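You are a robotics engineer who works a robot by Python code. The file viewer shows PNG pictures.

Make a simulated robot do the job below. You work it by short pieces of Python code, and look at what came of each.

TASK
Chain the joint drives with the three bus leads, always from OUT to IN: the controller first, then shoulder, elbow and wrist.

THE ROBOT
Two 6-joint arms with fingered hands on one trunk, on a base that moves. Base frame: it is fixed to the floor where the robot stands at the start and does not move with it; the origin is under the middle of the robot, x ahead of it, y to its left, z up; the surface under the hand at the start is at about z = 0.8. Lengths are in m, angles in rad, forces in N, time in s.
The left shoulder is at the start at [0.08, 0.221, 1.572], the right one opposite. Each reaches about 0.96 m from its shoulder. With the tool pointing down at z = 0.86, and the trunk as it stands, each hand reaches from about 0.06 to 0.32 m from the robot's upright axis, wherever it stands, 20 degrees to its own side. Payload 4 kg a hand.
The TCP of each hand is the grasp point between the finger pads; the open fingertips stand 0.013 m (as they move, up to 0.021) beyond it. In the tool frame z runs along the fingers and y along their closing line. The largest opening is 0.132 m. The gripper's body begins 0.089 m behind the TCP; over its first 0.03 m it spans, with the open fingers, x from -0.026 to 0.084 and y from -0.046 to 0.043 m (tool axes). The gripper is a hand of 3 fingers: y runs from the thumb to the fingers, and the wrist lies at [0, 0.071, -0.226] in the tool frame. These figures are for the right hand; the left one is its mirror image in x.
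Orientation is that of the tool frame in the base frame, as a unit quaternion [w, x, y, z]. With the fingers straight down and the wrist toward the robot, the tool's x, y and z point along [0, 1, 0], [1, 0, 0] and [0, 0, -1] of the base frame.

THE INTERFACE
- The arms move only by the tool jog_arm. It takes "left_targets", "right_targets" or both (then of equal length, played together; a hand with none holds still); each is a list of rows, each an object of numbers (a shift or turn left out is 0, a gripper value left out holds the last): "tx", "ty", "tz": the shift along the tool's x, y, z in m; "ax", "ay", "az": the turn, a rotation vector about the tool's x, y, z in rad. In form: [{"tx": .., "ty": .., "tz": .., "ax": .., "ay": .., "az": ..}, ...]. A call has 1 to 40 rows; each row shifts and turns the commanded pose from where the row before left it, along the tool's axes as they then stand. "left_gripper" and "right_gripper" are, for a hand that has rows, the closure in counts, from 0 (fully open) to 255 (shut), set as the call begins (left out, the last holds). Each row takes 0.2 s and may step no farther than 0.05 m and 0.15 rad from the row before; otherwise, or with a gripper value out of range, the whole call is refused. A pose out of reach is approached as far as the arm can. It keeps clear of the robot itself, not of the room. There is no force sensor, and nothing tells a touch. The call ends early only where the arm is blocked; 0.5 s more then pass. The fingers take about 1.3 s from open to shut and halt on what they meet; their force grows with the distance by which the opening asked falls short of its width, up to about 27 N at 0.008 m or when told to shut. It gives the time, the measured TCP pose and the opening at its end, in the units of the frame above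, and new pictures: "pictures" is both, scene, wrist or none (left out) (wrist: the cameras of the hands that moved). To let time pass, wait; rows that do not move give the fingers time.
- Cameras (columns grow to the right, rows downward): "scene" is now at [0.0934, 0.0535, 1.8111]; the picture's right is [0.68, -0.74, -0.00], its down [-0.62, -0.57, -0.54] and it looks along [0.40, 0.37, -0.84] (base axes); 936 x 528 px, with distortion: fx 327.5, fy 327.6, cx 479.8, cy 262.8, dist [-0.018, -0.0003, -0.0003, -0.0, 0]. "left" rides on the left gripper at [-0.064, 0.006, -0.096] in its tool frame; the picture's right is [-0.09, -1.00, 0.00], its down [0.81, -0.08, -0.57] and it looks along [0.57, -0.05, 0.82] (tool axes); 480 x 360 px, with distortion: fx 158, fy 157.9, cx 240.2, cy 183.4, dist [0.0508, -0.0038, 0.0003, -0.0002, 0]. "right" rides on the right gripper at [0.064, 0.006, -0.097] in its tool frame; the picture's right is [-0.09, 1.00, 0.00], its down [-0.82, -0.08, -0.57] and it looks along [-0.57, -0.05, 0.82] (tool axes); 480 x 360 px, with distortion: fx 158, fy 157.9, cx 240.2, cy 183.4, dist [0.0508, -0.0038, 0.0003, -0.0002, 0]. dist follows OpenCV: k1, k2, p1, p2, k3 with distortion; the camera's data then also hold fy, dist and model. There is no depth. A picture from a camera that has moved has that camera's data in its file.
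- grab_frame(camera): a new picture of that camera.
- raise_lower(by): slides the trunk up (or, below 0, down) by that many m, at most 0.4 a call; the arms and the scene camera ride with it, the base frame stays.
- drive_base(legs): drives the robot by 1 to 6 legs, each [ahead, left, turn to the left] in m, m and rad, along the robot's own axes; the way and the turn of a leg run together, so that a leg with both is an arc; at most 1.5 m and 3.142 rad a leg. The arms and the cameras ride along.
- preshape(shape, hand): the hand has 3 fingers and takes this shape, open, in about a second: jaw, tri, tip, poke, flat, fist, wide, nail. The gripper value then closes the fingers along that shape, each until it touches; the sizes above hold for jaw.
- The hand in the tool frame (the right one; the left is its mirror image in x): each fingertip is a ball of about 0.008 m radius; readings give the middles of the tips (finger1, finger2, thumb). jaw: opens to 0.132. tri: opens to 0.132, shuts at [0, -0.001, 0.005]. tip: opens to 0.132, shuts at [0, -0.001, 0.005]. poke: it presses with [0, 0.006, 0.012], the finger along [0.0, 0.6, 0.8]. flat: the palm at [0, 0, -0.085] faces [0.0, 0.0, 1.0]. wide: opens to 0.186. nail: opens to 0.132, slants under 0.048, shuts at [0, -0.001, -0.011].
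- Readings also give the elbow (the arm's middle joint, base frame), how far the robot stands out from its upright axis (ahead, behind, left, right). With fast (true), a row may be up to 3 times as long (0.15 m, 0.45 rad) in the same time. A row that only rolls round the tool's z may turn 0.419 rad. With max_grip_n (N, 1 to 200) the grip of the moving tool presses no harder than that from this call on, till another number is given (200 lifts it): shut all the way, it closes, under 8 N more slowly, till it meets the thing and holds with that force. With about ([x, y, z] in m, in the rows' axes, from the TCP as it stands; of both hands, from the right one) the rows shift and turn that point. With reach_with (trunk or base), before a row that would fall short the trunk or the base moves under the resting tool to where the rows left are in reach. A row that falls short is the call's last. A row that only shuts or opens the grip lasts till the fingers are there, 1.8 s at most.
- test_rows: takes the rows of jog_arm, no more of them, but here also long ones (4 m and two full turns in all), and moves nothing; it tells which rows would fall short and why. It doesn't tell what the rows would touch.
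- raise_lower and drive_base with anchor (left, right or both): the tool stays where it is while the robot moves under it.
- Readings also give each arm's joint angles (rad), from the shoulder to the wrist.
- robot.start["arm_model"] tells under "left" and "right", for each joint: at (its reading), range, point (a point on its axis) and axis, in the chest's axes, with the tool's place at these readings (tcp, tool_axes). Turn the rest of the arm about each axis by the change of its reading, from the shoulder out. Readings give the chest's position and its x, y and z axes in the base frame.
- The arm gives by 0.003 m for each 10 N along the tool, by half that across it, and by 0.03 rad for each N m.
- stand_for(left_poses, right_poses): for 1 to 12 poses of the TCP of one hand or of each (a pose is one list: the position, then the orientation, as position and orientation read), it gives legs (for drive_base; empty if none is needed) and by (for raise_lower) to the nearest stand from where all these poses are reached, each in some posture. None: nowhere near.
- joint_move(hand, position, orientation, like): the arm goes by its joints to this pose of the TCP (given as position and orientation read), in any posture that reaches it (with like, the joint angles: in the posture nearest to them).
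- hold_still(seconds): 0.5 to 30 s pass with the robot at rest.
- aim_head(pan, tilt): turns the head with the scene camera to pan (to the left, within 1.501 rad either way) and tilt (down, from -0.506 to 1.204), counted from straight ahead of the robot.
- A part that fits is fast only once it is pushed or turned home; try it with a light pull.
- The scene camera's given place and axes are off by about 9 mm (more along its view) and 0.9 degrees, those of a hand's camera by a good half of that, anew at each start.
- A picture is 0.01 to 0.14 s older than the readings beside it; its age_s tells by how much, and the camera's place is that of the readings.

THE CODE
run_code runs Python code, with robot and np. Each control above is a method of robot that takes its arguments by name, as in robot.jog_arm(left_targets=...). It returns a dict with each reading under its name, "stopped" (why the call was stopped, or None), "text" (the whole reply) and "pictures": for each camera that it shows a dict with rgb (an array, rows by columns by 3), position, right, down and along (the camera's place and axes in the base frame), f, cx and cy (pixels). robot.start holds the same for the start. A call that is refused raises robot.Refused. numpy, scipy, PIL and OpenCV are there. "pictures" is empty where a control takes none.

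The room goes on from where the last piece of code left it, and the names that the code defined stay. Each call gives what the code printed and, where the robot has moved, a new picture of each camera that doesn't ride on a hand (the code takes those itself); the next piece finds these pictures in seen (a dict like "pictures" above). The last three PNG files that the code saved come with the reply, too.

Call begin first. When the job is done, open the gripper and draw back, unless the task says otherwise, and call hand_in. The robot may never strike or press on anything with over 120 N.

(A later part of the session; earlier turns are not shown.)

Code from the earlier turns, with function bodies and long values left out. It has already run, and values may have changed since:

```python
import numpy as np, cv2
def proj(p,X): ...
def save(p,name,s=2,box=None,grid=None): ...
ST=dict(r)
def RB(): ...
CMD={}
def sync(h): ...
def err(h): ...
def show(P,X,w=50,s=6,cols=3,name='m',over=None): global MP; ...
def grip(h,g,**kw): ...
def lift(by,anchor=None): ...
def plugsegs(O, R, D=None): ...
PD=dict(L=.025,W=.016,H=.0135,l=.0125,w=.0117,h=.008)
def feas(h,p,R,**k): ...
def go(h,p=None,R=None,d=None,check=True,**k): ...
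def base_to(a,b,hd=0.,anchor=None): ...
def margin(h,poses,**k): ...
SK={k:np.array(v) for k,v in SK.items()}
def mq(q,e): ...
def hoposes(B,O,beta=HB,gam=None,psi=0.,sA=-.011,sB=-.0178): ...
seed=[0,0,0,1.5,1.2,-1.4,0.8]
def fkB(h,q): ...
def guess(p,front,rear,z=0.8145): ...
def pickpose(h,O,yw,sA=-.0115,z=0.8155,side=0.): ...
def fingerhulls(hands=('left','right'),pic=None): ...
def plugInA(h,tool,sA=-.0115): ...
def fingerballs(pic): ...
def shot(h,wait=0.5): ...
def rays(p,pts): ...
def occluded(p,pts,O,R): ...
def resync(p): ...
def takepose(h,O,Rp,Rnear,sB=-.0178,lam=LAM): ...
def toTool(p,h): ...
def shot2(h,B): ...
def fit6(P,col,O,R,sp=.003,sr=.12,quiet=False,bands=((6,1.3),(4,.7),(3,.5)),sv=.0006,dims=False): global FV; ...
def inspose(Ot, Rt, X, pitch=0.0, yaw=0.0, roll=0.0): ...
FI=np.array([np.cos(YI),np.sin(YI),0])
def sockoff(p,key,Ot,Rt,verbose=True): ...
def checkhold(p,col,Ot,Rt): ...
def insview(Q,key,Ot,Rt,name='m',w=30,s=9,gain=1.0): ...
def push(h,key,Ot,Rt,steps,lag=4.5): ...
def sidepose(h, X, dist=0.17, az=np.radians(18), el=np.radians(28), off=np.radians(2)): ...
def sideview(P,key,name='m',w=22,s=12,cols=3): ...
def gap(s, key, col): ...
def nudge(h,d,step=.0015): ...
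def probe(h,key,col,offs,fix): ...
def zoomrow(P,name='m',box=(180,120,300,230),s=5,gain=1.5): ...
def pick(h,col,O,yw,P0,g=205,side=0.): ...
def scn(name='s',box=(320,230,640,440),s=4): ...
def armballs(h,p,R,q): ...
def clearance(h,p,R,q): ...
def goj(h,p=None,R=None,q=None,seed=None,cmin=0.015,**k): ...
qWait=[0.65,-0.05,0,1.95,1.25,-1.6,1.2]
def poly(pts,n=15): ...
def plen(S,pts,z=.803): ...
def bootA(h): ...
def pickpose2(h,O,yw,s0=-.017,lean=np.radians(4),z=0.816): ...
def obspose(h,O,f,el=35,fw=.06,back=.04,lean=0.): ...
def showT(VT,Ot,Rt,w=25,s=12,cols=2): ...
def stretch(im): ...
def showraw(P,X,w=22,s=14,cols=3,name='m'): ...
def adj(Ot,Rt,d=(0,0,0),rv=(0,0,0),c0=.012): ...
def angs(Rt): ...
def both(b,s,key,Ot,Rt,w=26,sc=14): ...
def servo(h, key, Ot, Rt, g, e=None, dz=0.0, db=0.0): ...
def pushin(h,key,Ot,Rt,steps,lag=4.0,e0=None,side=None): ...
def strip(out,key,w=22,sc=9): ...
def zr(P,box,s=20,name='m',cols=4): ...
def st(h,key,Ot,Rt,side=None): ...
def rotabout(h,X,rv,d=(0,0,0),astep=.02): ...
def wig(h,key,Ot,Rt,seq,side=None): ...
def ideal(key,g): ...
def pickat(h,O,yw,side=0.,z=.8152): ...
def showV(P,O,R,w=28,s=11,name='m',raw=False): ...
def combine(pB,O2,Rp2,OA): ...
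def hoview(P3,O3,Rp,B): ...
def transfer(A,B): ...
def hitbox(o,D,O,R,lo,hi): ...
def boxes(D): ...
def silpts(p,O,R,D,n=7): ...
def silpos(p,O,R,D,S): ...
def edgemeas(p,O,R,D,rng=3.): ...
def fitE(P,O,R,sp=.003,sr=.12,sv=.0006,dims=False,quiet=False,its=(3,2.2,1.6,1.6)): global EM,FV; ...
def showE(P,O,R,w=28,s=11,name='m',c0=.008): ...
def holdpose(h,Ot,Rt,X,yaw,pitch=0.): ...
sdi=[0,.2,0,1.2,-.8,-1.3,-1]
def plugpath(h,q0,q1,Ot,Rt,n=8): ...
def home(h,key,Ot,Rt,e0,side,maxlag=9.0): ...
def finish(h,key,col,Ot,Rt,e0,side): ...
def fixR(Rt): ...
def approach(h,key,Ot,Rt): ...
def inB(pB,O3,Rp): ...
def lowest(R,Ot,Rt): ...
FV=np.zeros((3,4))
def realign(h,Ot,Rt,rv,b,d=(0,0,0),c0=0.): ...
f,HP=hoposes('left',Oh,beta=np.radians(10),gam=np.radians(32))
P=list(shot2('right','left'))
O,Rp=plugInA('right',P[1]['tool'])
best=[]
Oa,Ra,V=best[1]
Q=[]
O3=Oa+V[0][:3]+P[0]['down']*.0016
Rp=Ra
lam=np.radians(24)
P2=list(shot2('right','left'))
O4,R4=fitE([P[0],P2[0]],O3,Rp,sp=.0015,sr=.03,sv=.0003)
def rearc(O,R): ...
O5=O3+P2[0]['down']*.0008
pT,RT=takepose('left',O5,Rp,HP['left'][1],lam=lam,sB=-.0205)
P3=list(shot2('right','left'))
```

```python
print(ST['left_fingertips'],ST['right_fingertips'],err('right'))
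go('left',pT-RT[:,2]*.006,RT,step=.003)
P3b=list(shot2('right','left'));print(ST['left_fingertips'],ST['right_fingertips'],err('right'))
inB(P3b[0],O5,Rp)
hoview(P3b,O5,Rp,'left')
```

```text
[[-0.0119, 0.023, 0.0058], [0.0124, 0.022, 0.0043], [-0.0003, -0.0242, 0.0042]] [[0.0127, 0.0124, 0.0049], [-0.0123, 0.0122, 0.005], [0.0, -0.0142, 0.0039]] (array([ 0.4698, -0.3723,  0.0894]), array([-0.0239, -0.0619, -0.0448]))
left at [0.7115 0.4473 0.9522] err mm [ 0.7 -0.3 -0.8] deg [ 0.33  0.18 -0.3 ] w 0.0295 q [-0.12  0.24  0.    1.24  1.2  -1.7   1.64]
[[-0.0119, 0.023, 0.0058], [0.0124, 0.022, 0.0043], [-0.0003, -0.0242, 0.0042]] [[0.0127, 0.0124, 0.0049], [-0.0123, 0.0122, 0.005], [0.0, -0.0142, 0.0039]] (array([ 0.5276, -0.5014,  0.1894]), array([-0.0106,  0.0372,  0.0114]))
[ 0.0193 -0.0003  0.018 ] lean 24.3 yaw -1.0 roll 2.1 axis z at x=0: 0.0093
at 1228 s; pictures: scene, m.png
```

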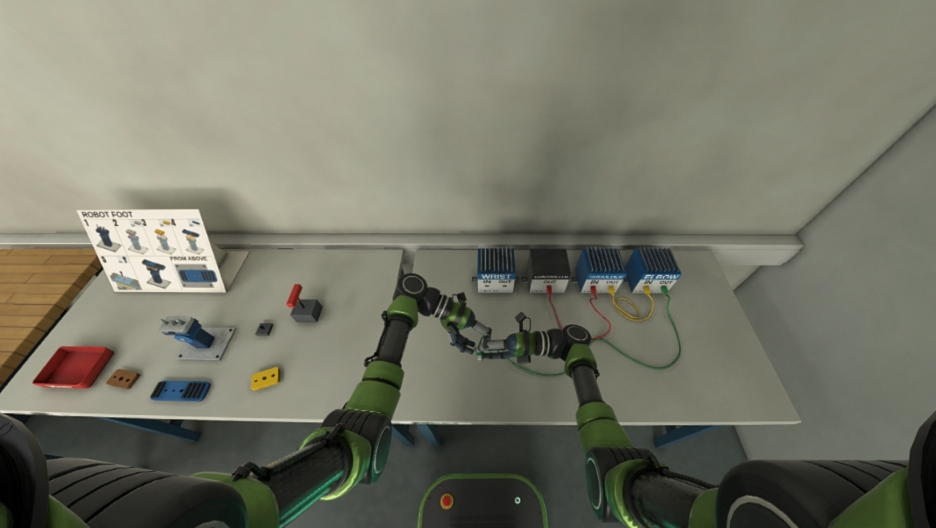

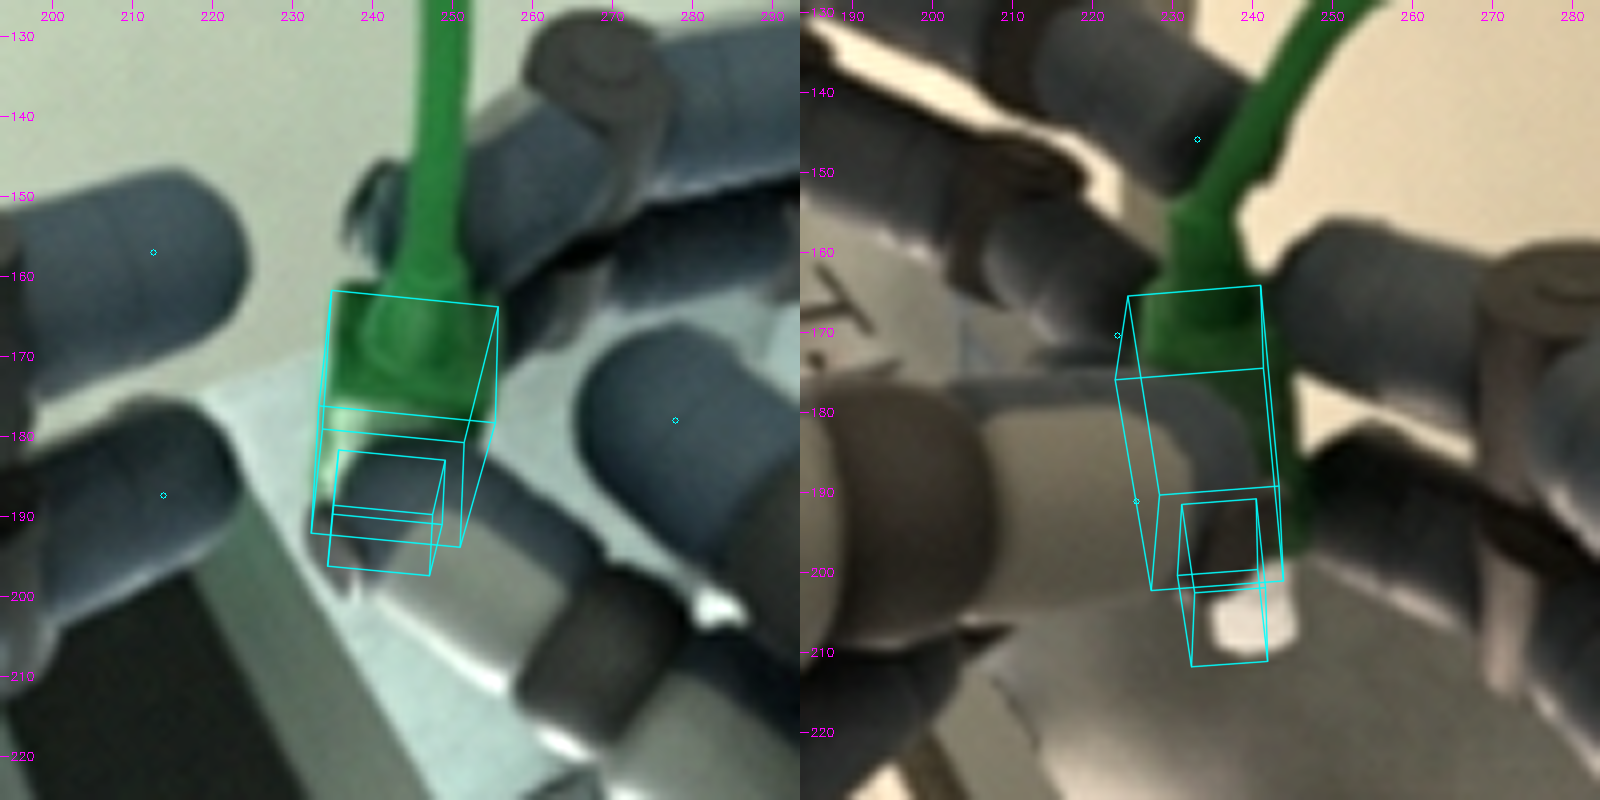

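```python
O6=O5-P3b[0]['down']*.0007
resync(P3b[0])
pT,RT=takepose('left',O6,Rp,HP['left'][1],lam=lam,sB=-.0205)
go('left',pT,RT,step=.003)
P3=list(shot2('right','left'));print(ST['left_fingertips'],ST['right_fingertips'],err('right'))
Ot0,Rt0=inB(P3[0],O6,Rp)
hoview(P3,O6,Rp,'left')
```

```text
left at [0.7098 0.4442 0.9483] err mm [ 0.1 -0.4  0.9] deg [-0.08 -0.07  0.18] w 0.0295 q [-0.12  0.24  0.    1.23  1.21 -1.68  1.62]
[[-0.0119, 0.023, 0.0058], [0.0124, 0.022, 0.0043], [-0.0003, -0.0242, 0.0042]] [[0.0127, 0.0124, 0.0049], [-0.0123, 0.0122, 0.005], [0.0, -0.0142, 0.0039]] (array([ 0.5276, -0.5014,  0.2894]), array([-0.0239, -0.0619, -0.0448]))
[0.0185 0.0001 0.0129] lean 23.9 yaw -0.7 roll 1.8 axis z at x=0: 0.0047
at 1229 s; pictures: scene, m.png
```

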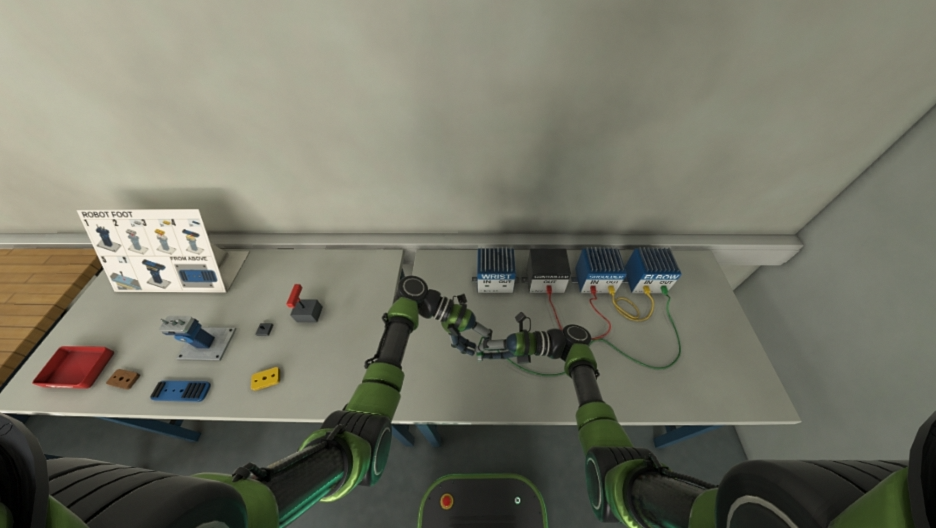

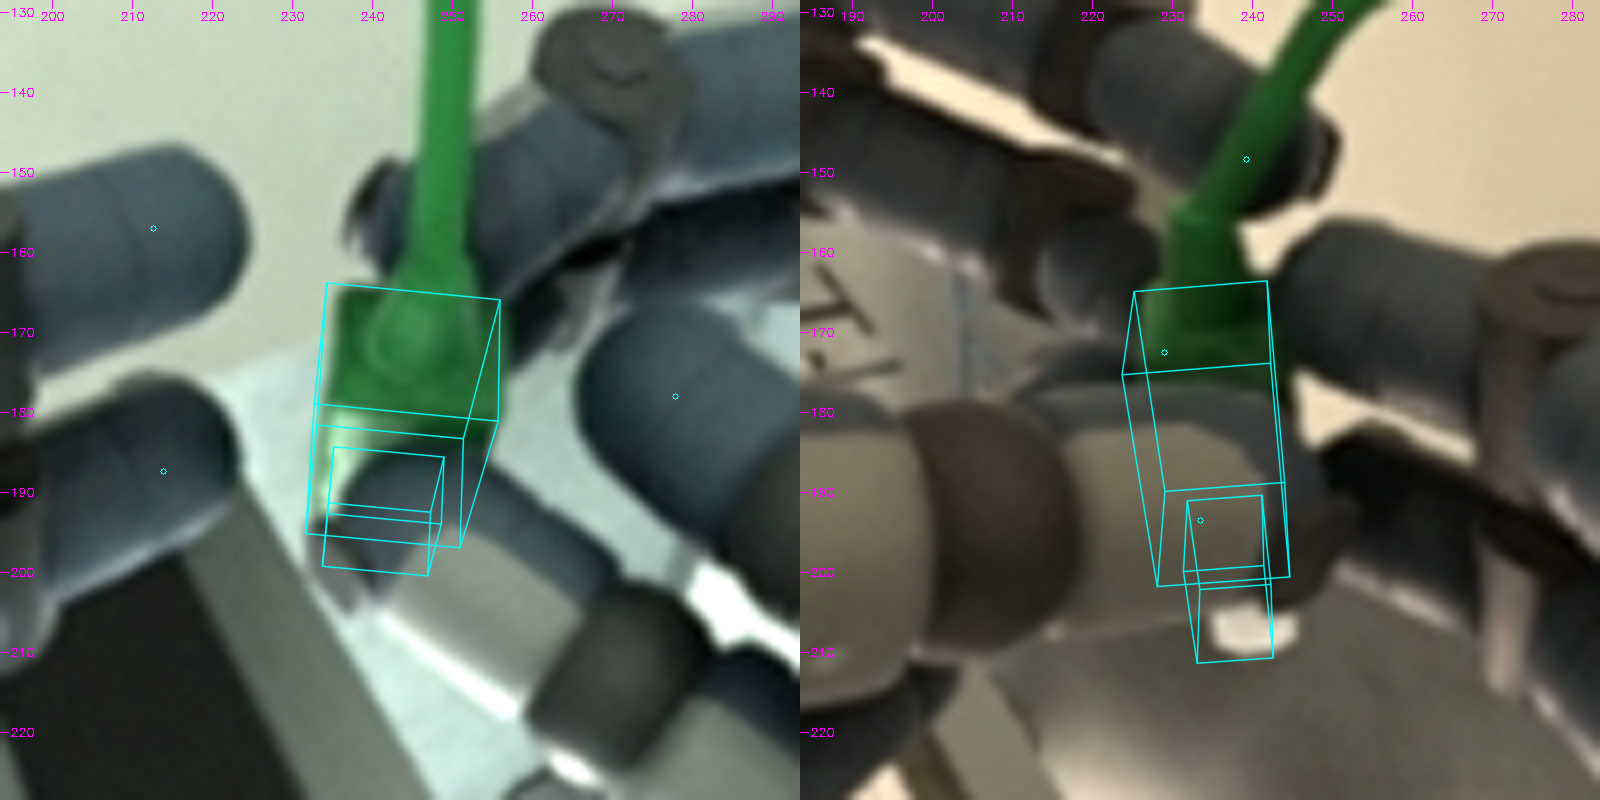

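```python
grip('left',215);grip('left',255,max_grip_n=12)
Pa=list(shot2('right','left'))
print(ST['right_fingertips'],err('right'),err('left'))
zr(Pa,(205,135,285,215),s=9,name='m',cols=2)
```

```text
left grip 215 w 0.0195 [[-0.0121, 0.0172, 0.0054], [0.0121, 0.0179, 0.0064], [-0.0004, -0.0199, 0.0039]]
left grip 255 w 0.0093 [[-0.0117, 0.0097, 0.0045], [0.012, 0.0144, 0.0059], [-0.0001, -0.0146, 0.0045]]
[[0.0127, 0.0124, 0.0049], [-0.0123, 0.0122, 0.005], [0.0, -0.0142, 0.0039]] (array([ 0.3185, -0.2077,  0.0894]), array([-0.0106,  0.0372,  0.0114])) (array([ 0.0356, -0.6962,  0.6398]), array([-0.0941, -0.0952,  0.0738]))
at 1232 s; pictures: scene, m.png
```

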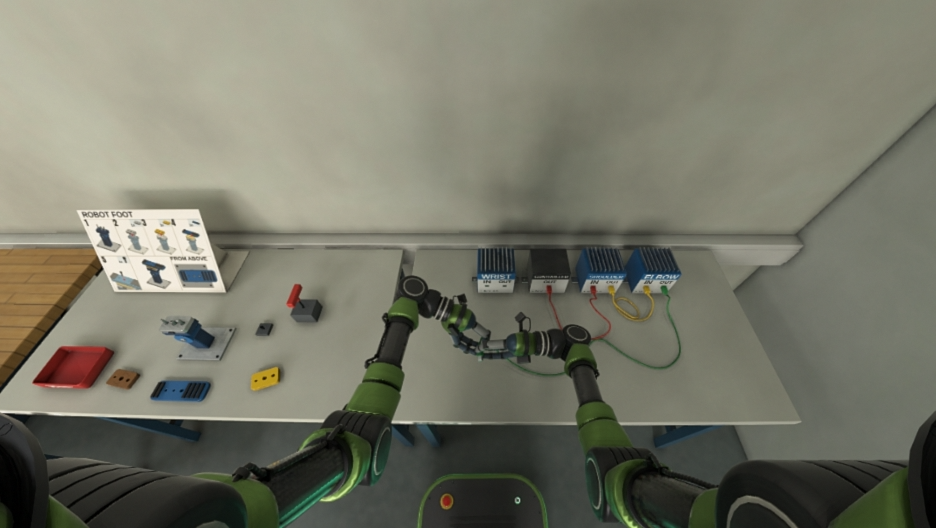

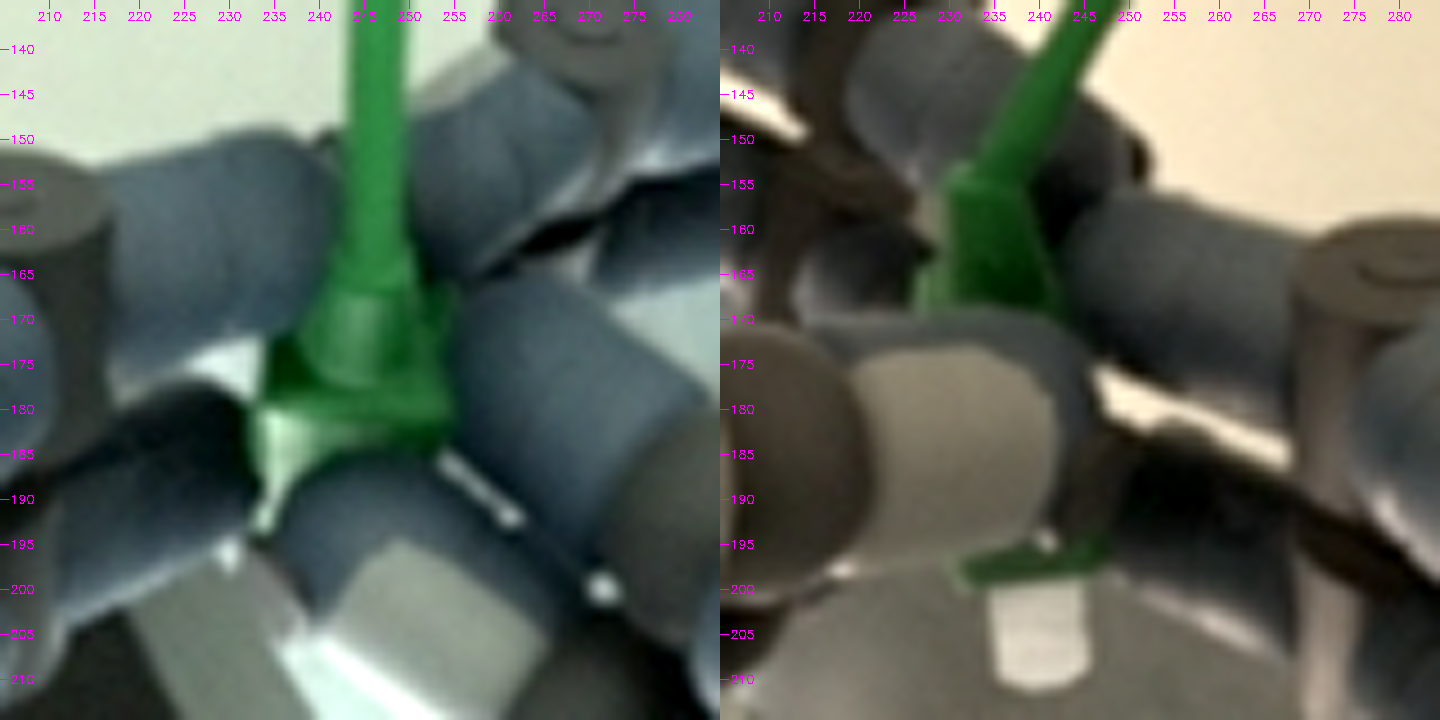

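```python
grip('right',222);Pb=list(shot2('right','left'))
grip('right',190)
sync('right');R=CMD['right'][1];go('right',d=-R[:,2]*.03,step=.008)
Pc=list(shot2('right','left'));print(ST['left_fingertips'])
zr([Pb[0],Pc[0]],(205,135,285,215),s=9,name='m',cols=2)
show(Pc,O6-Rp[:,0]*.012,w=45,s=8,name='r',over=plugsegs(O6,Rp))
```

```text
right grip 222 w 0.0157 [[0.0121, 0.0141, 0.0051], [-0.0116, 0.014, 0.0047], [0.0001, -0.0166, 0.0038]]
right grip 190 w 0.0347 [[0.0123, 0.0243, 0.0058], [-0.013, 0.0237, 0.0059], [-0.0003, -0.0257, 0.0037]]
right at [0.6972 0.4101 0.9598] err mm [-2.2  0.2 -0.5] deg [0. 0. 0.] w 0.0341 q [ 0.1   0.06  0.    1.19  1.66 -1.74  1.08]
[[-0.0117, 0.0097, 0.0045], [0.012, 0.0144, 0.0059], [-0.0001, -0.0146, 0.0045]]
at 1236 s; pictures: scene, m.png, r.png
```

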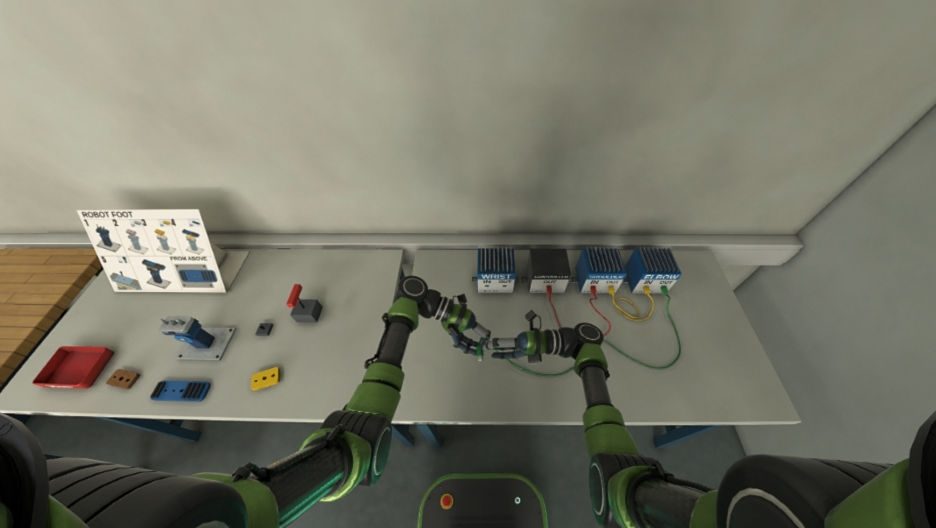

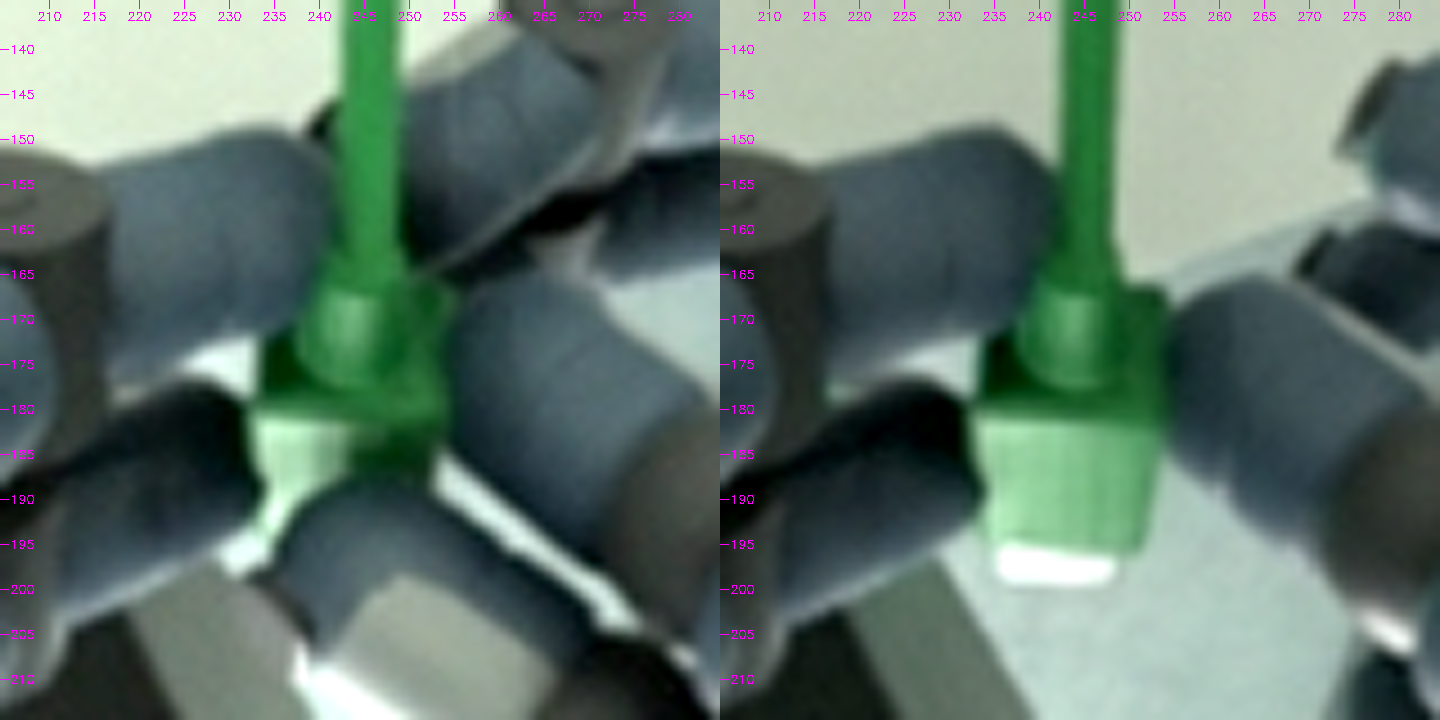

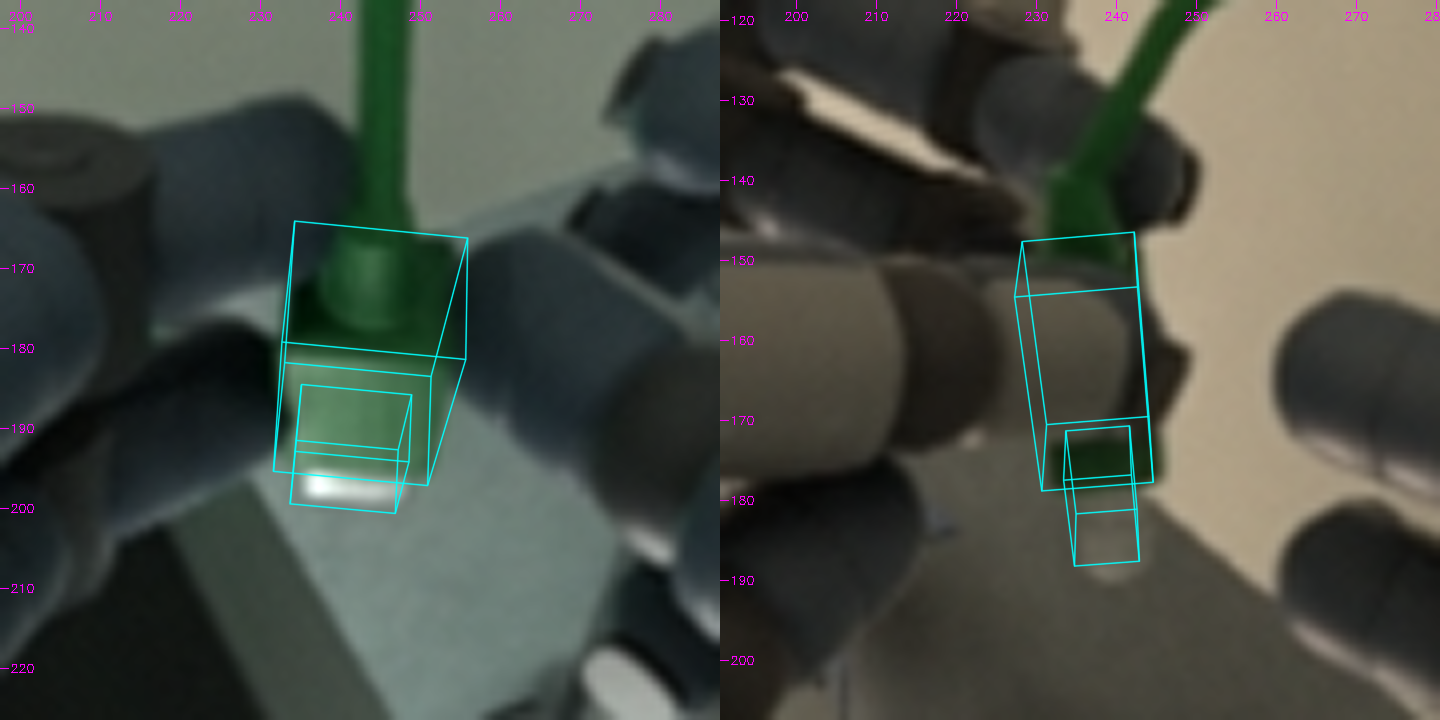

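```python
grip('left',255,max_grip_n=18);pa=shot('left')
grip('left',255,max_grip_n=200)
Pd=list(shot2('right','left'))
zr([pa,Pd[0]],(205,135,285,215),s=9,name='r',cols=2)
PT=[toTool(p,'left') for p in Pd]
Ot,Rt=fitE(PT,Ot0,Rt0,sv=[.0002,.001]);print(Ot,angs(Rt))
showE(PT,Ot,Rt,w=30,s=12)
```

```text
left grip 255 w 0.0094 [[-0.0117, 0.0097, 0.0045], [0.012, 0.0142, 0.006], [-0.0001, -0.0146, 0.0045]]
left grip 255 w 0.0091 [[-0.0118, 0.0083, 0.0044], [0.012, 0.0142, 0.006], [-0.0001, -0.0126, 0.0045]]
fitE d [ 1.1  0.3 -0.2] rot [ 0.3 -3.1 -4.4] sd [0.9 0.3 0.6] [1.5 0.7 0.8] views [[0.0, 0.0, -0.0, -0.1], [-0.4, -0.3, 0.2, 0.1]] n [27, 41] rms 0.58 
[ 0.0193 -0.0005  0.0138] lean 26.7 yaw -5.8 roll 4.0
at 1239 s; pictures: scene, r.png, m.png
```

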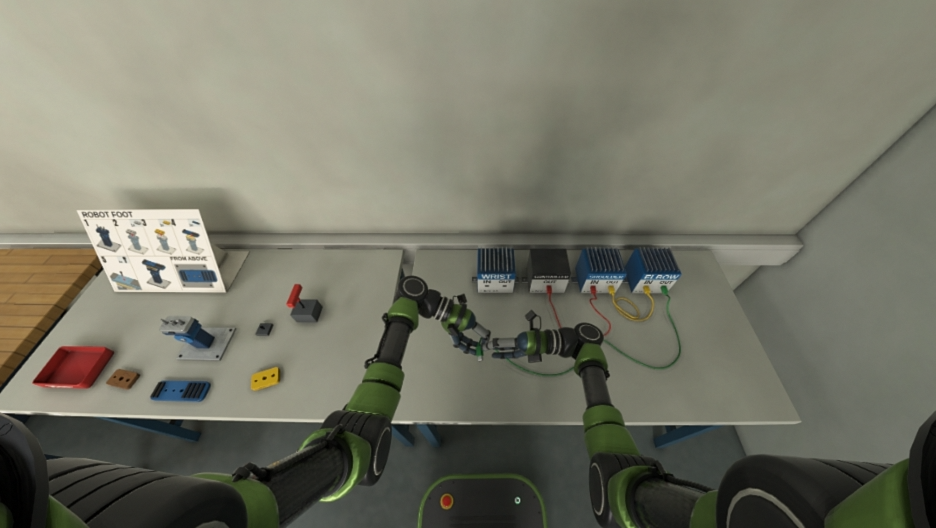

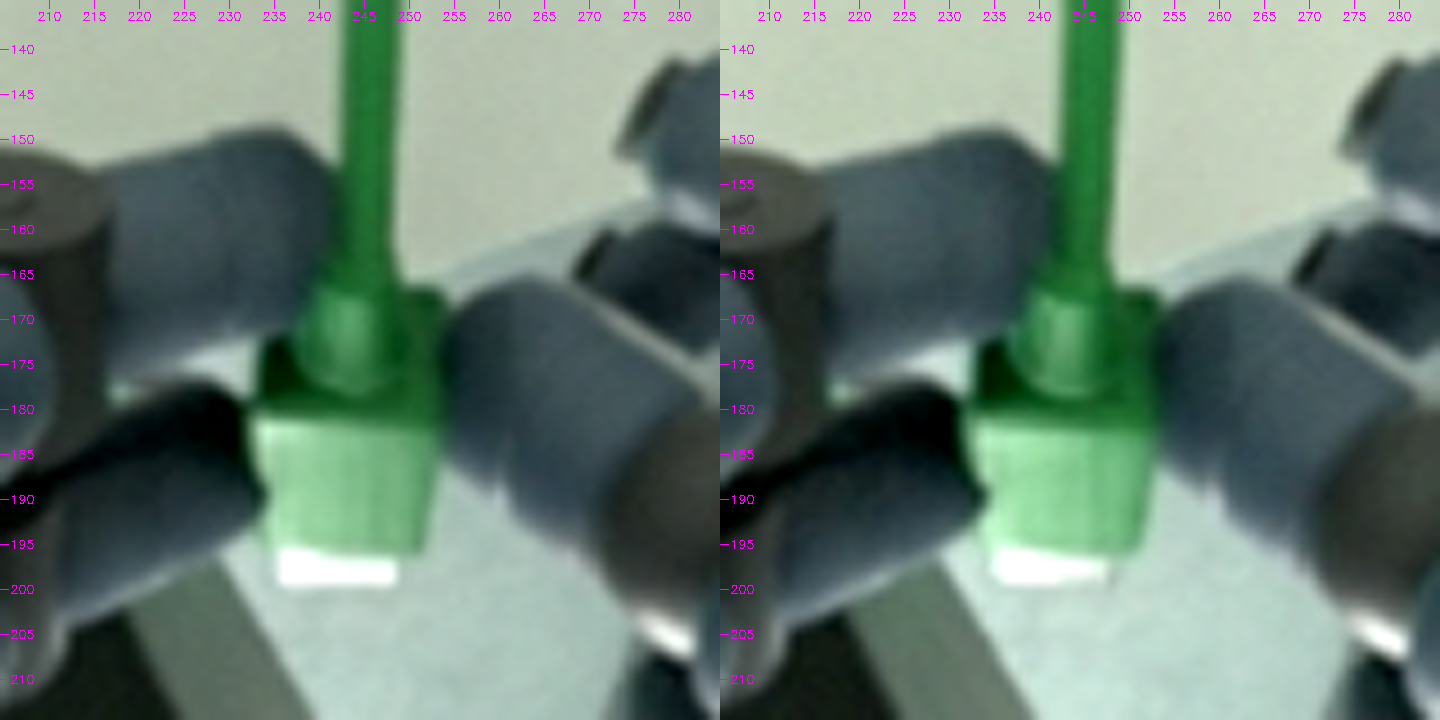

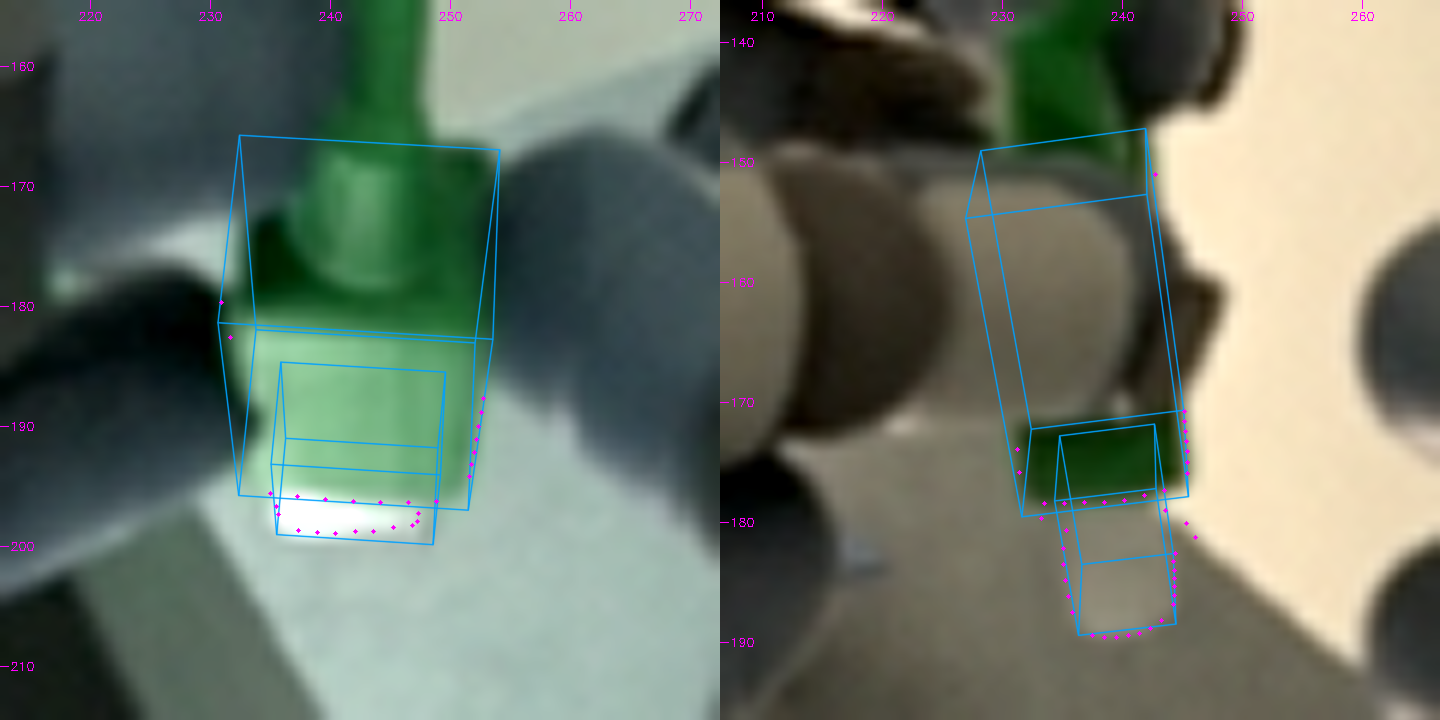

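```python
t,R=Pd[0]['tool'];fw=R@Rt[:,0]
pR,RR=CMD['right']
VV=[]
for d in (-RR[:,2]*.015+fw*.045,-RR[:,2]*.015+fw*.085):
    ok,q=feas('right',pR+d,RR);c=clearance('right',pR+d,RR,q);print(ok,c.round(3))
    if ok and c[0]>-.012:
        go('right',pR+d,RR);VV.append(list(shot2('right','left')))
PT=[toTool(VV[-1][0],'left'),toTool(Pd[1],'left')]+[toTool(v[1],'left') for v in VV]
Ot,Rt=fitE(PT,Ot,Rt,sv=[.0002]+[.001]*(len(PT)-1));print(Ot,angs(Rt))
showE(PT,Ot,Rt,w=26,s=10)
```

```text
True [0.017 0.231 0.131 0.428]
right at [0.6534 0.3918 0.9609] err mm [-0.5 -0.5  0.3] deg [0.11 0.09 0.05] w 0.0352 q [ 0.17 -0.06  0.    1.32  1.65 -1.8   1.1 ]
True [0.05  0.267 0.124 0.467]
right at [0.6129 0.3906 0.9542] err mm [-1.8  2.6  0.3] deg [0. 0. 0.] w 0.0352 q [ 0.2  -0.15  0.    1.4   1.63 -1.83  1.09]
fitE d [-0.5 -0.1  0.1] rot [0.4 1.4 0. ] sd [0.5 0.2 0.4] [0.9 0.4 0.6] views [[0.0, 0.0, -0.0, -0.1], [-0.2, -0.4, 0.6, 0.1], [-0.7, 0.1, -0.8, -0.2], [0.0, -0.6, 0.4, 0.0]] n [29, 41, 49, 49] rms 0.61 
[ 0.0189 -0.0006  0.0134] lean 25.3 yaw -5.6 roll 4.3
at 1242 s; pictures: scene, m.png
```

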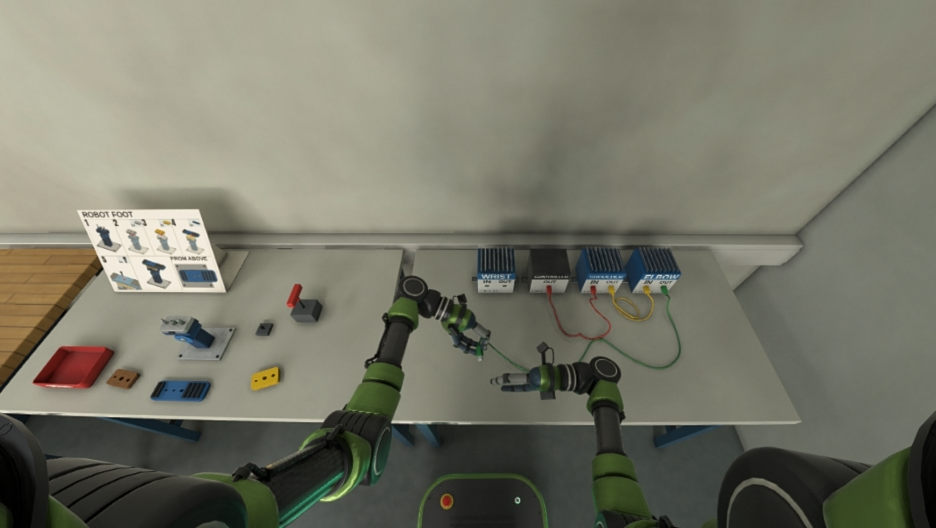

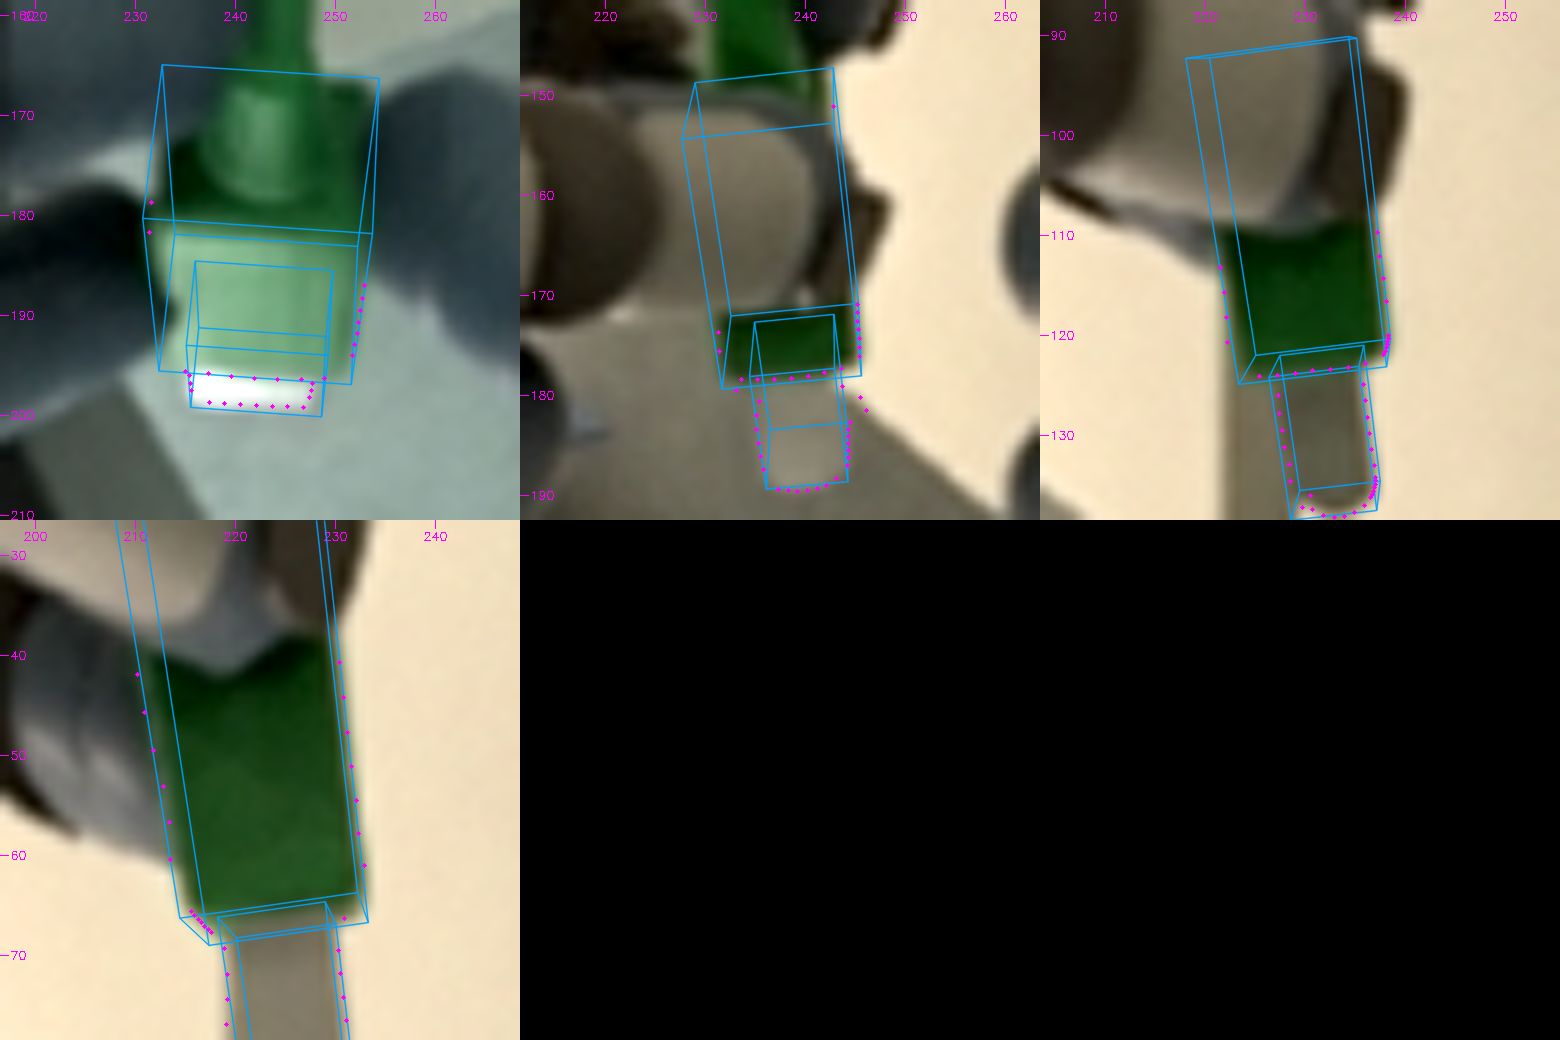

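```python
R=CMD['right'][1];go('right',d=-R[:,2]*.05)
goj('right',q=qWait)
q0=np.array(ST['left_joint angles'])
for X in ([.82,.40,.90],[.80,.36,.90],[.84,.44,.9]):
    ps=holdpose('left',Ot,Rt,X,0.);ok,q1=feas('left',*ps,q0=sdi);print(X,ok,q1.round(2))
    if ok: plugpath('left',q0,q1,Ot,Rt)
for bb in (.15,.2,.25,.3,.35,.4):
    pi_=[inspose(Ot,Rt,SK['wIN']-FI*.055),inspose(Ot,Rt,SK['wIN']+FI*.008)]
    sp_=sidepose('right',SK['wIN'],dist=.23,az=np.radians(15),el=np.radians(26))
    print(bb,[(round(margin('left',pi_,cz=cz,seed=sdi,base=(.31,bb,0)),2),round(margin('right',[sp_],cz=cz,seed=seed,base=(.31,bb,0)),2)) for cz in (1.44,1.455,1.48)])
```

```text
right at [0.6091 0.3468 0.9793] err mm [-0.9  1.3 -0.6] deg [ 0.22  0.03 -0.1 ] w 0.0352 q [ 0.35 -0.16  0.    1.48  1.62 -1.96  1.18]
 clearance (arm,boxes,top,wall) [0.084 0.217 0.153 0.376] start [0.085 0.284 0.15  0.477]
right at [0.7614 0.1034 1.1008] err [-2.1 -0.1 -0.6] [-0.33 -0.11 -0.28] w 0.0352 q [ 0.67 -0.06  0.    1.97  1.25 -1.61  1.19]
[0.82, 0.4, 0.9] True [-0.68  0.34  0.    1.1  -0.77 -1.54 -0.74]
[0.682 0.44  0.941] yaw -175 pitch -9 t [ 0.18 -0.53 -0.83]
[0.706 0.453 0.896] yaw 170 pitch -25 t [ 0.32 -0.44 -0.84]
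[0.736 0.466 0.87 ] yaw 146 pitch -36 t [ 0.41 -0.43 -0.8 ]
[0.767 0.47  0.86 ] yaw 116 pitch -38 t [ 0.44 -0.46 -0.77]
[0.794 0.464 0.862] yaw 86 pitch -32 t [ 0.4  -0.51 -0.77]
[0.813 0.449 0.869] yaw 62 pitch -21 t [ 0.29 -0.51 -0.81]
[0.822 0.43  0.878] yaw 40 pitch -10 t [ 0.16 -0.44 -0.88]
[0.823 0.412 0.888] yaw 20 pitch -2 t [ 0.05 -0.26 -0.96]
[0.82 0.4  0.9 ] yaw 0 pitch 0 t [-0. -0. -1.]
[0.8, 0.36, 0.9] True [-0.77  0.38  0.    1.04 -0.75 -1.58 -0.66]
[0.682 0.44  0.941] yaw -175 pitch -9 t [ 0.18 -0.53 -0.83]
[0.703 0.449 0.896] yaw 169 pitch -24 t [ 0.3  -0.45 -0.84]
[0.729 0.457 0.87 ] yaw 146 pitch -35 t [ 0.39 -0.43 -0.82]
[0.757 0.457 0.859] yaw 116 pitch -37 t [ 0.41 -0.46 -0.79]
[0.782 0.447 0.86 ] yaw 87 pitch -31 t [ 0.36 -0.5  -0.79]
[0.799 0.427 0.867] yaw 63 pitch -21 t [ 0.26 -0.5  -0.83]
[0.806 0.403 0.876] yaw 41 pitch -11 t [ 0.14 -0.42 -0.9 ]
[0.806 0.379 0.887] yaw 20 pitch -3 t [ 0.04 -0.25 -0.97]
[0.8  0.36 0.9 ] yaw 0 pitch 0 t [-0. -0. -1.]
[0.84, 0.44, 0.9] True [-0.59  0.31  0.    1.13 -0.77 -1.49 -0.81]
[0.682 0.44  0.941] yaw -175 pitch -9 t [ 0.18 -0.53 -0.83]
[0.71  0.457 0.896] yaw 171 pitch -26 t [ 0.33 -0.44 -0.83]
[0.743 0.475 0.87 ] yaw 147 pitch -37 t [ 0.44 -0.43 -0.79]
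[0.777 0.484 0.861] yaw 116 pitch -40 t [ 0.48 -0.46 -0.75]
[0.807 0.483 0.864] yaw 86 pitch -33 t [ 0.43 -0.51 -0.74]
[0.828 0.472 0.872] yaw 62 pitch -21 t [ 0.32 -0.52 -0.79]
[0.839 0.458 0.881] yaw 40 pitch -10 t [ 0.19 -0.45 -0.87]
[0.842 0.445 0.889] yaw 20 pitch -2 t [ 0.07 -0.27 -0.96]
[0.84 0.44 0.9 ] yaw 0 pitch 0 t [-0. -0. -1.]
0.15 [(np.float64(0.42), np.float64(0.23)), (np.float64(0.4), np.float64(0.19)), (np.float64(0.36), np.float64(0.09))]
0.2 [(np.float64(0.42), np.float64(0.26)), (np.float64(0.39), np.float64(0.22)), (np.float64(0.36), np.float64(0.15))]
0.25 [(np.float64(0.4), np.float64(0.28)), (np.float64(0.38), np.float64(0.25)), (np.float64(0.34), np.float64(0.18))]
0.3 [(np.float64(0.38), np.float64(0.29)), (np.float64(0.36), np.float64(0.26)), (np.float64(0.32), np.float64(0.19))]
0.35 [(np.float64(0.35), np.float64(0.29)), (np.float64(0.32), np.float64(0.25)), (np.float64(0.28), np.float64(0.18))]
0.4 [(np.float64(0.3), np.float64(0.27)), (np.float64(0.28), np.float64(0.24)), (np.float64(0.23), np.float64(0.17))]
at 1246 s; pictures: scene
```

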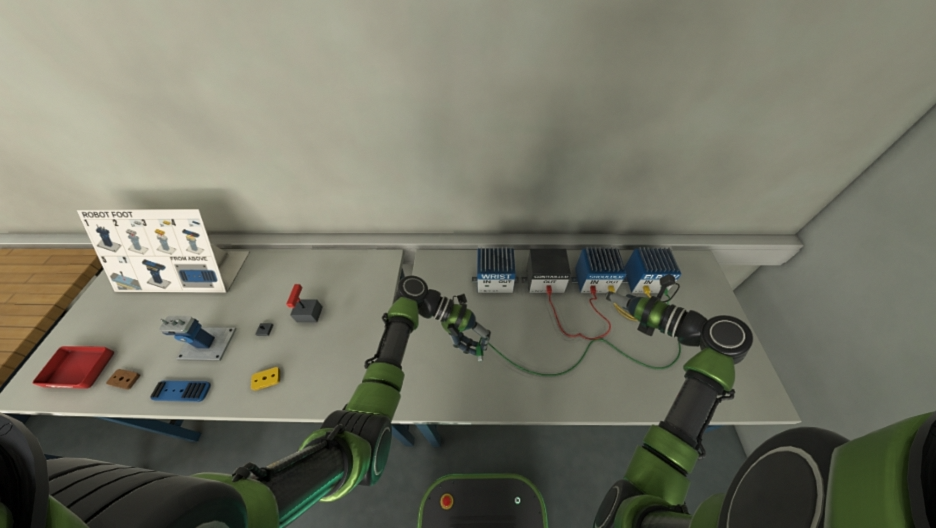

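```python
goj('left',*holdpose('left',Ot,Rt,[.83,.42,.905],0.),seed=sdi,dq=.06)
base_to(.235,.27,0.,anchor='left')
base_to(.31,.27,0.,anchor='left')
lift(1.455-ST['chest position'][2],anchor='left')
p=shot('left');save(p,'r',s=2)
show([toTool(p,'left')],Ot-Rt[:,0]*.008,w=30,s=12,over=plugsegs(Ot,Rt))
```

```text
clearance (arm,boxes,top,wall) [0.154 0.118 0.068 0.328] start [0.286 0.155 0.135 0.336]
left at [0.808  0.423  0.9085] err [ 0.8  1.4 -0.4] [-0.26  0.01  0.37] w 0.009 q [-0.65  0.3   0.    1.16 -0.77 -1.54 -0.78]
base [ 0.2414  0.2678 -0.0013]
base [0.3069 0.2691 0.0027]
chest z 1.4556 left [0.8046 0.4211 0.9096] right [ 0.8309 -0.066   1.0205]
at 1265 s; pictures: scene, r.png, m.png
```

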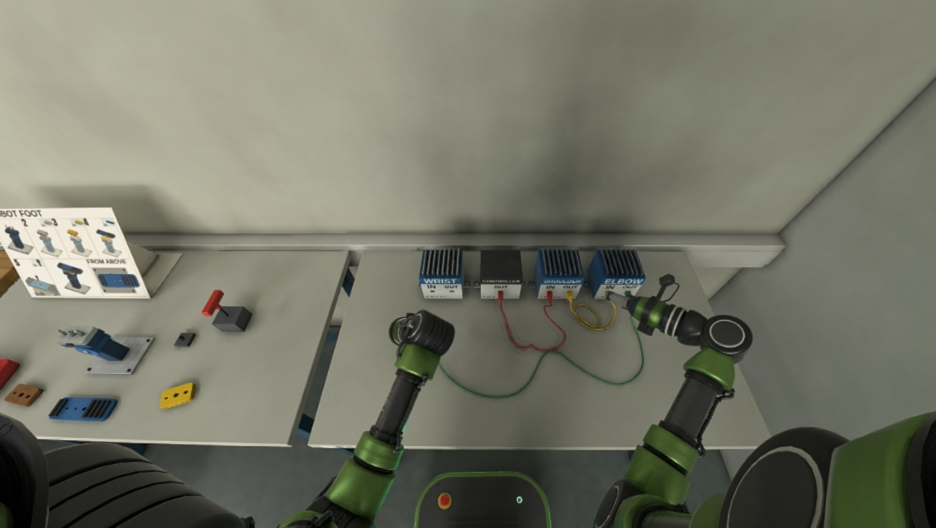

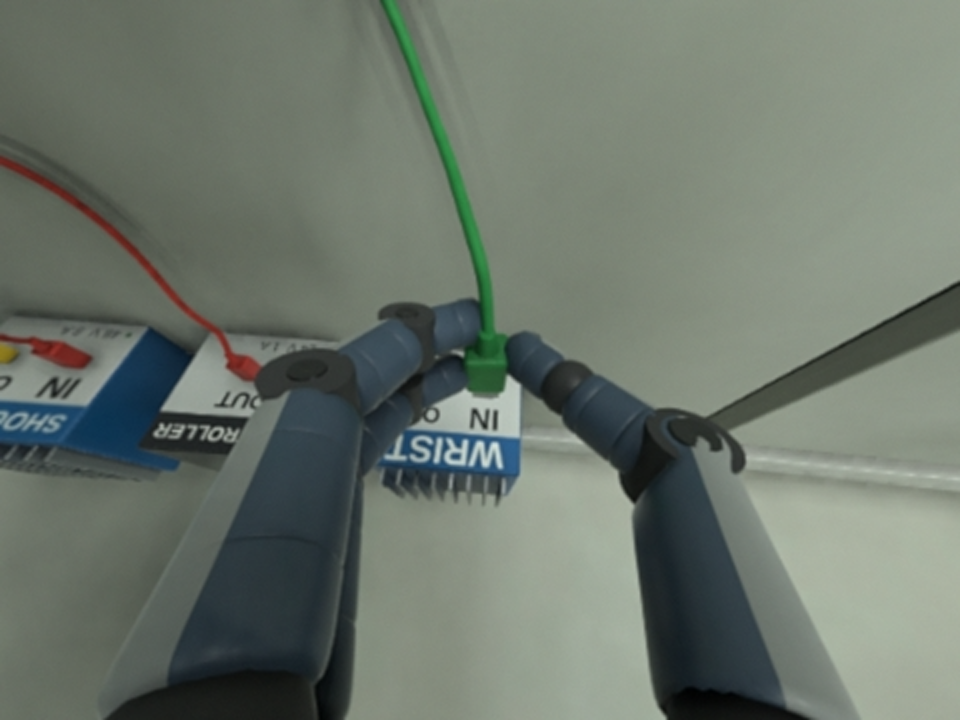

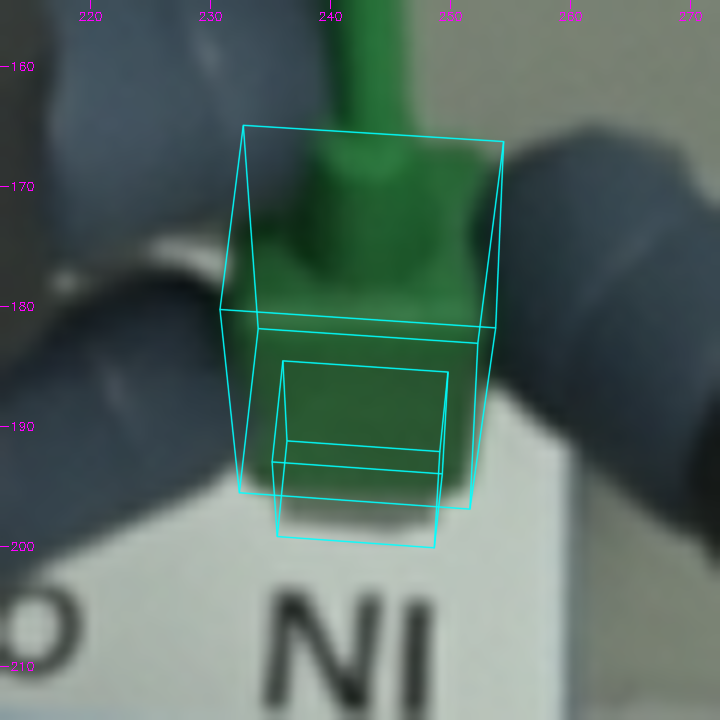

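```python
go('left',*inspose(Ot,Rt,SK['wIN']-FI*.055))
grip('right',230)
p=shot('left');save(p,'r',s=2)
print(sockoff(p,'wIN',Ot,Rt))
t,R=p['tool']
show([p],SK['wIN'],w=40,s=10,over=plugsegs(t+R@Ot,R@Rt)+[[SK['wIN']]])
```

```text
left at [0.8931 0.4169 0.8479] err mm [-0.6 -1.1 -0.5] deg [-0.08  0.11  0.18] w 0.0089 q [-0.3   0.11  0.    1.48 -0.74 -1.38 -1.13]
right grip 230 w 0.0121 [[0.012, 0.0131, 0.0056], [-0.0114, 0.0138, 0.005], [0.0002, -0.0139, 0.0038]]
wIN seen at [0.9715 0.4155 0.8448] area 1.22 tip->socket (f,b,z) mm [42.5  2.   0.4]
(array([0.0425, 0.002 , 0.0004]), np.float64(1.2238261239467667))
at 1268 s; pictures: scene, r.png, m.png
```

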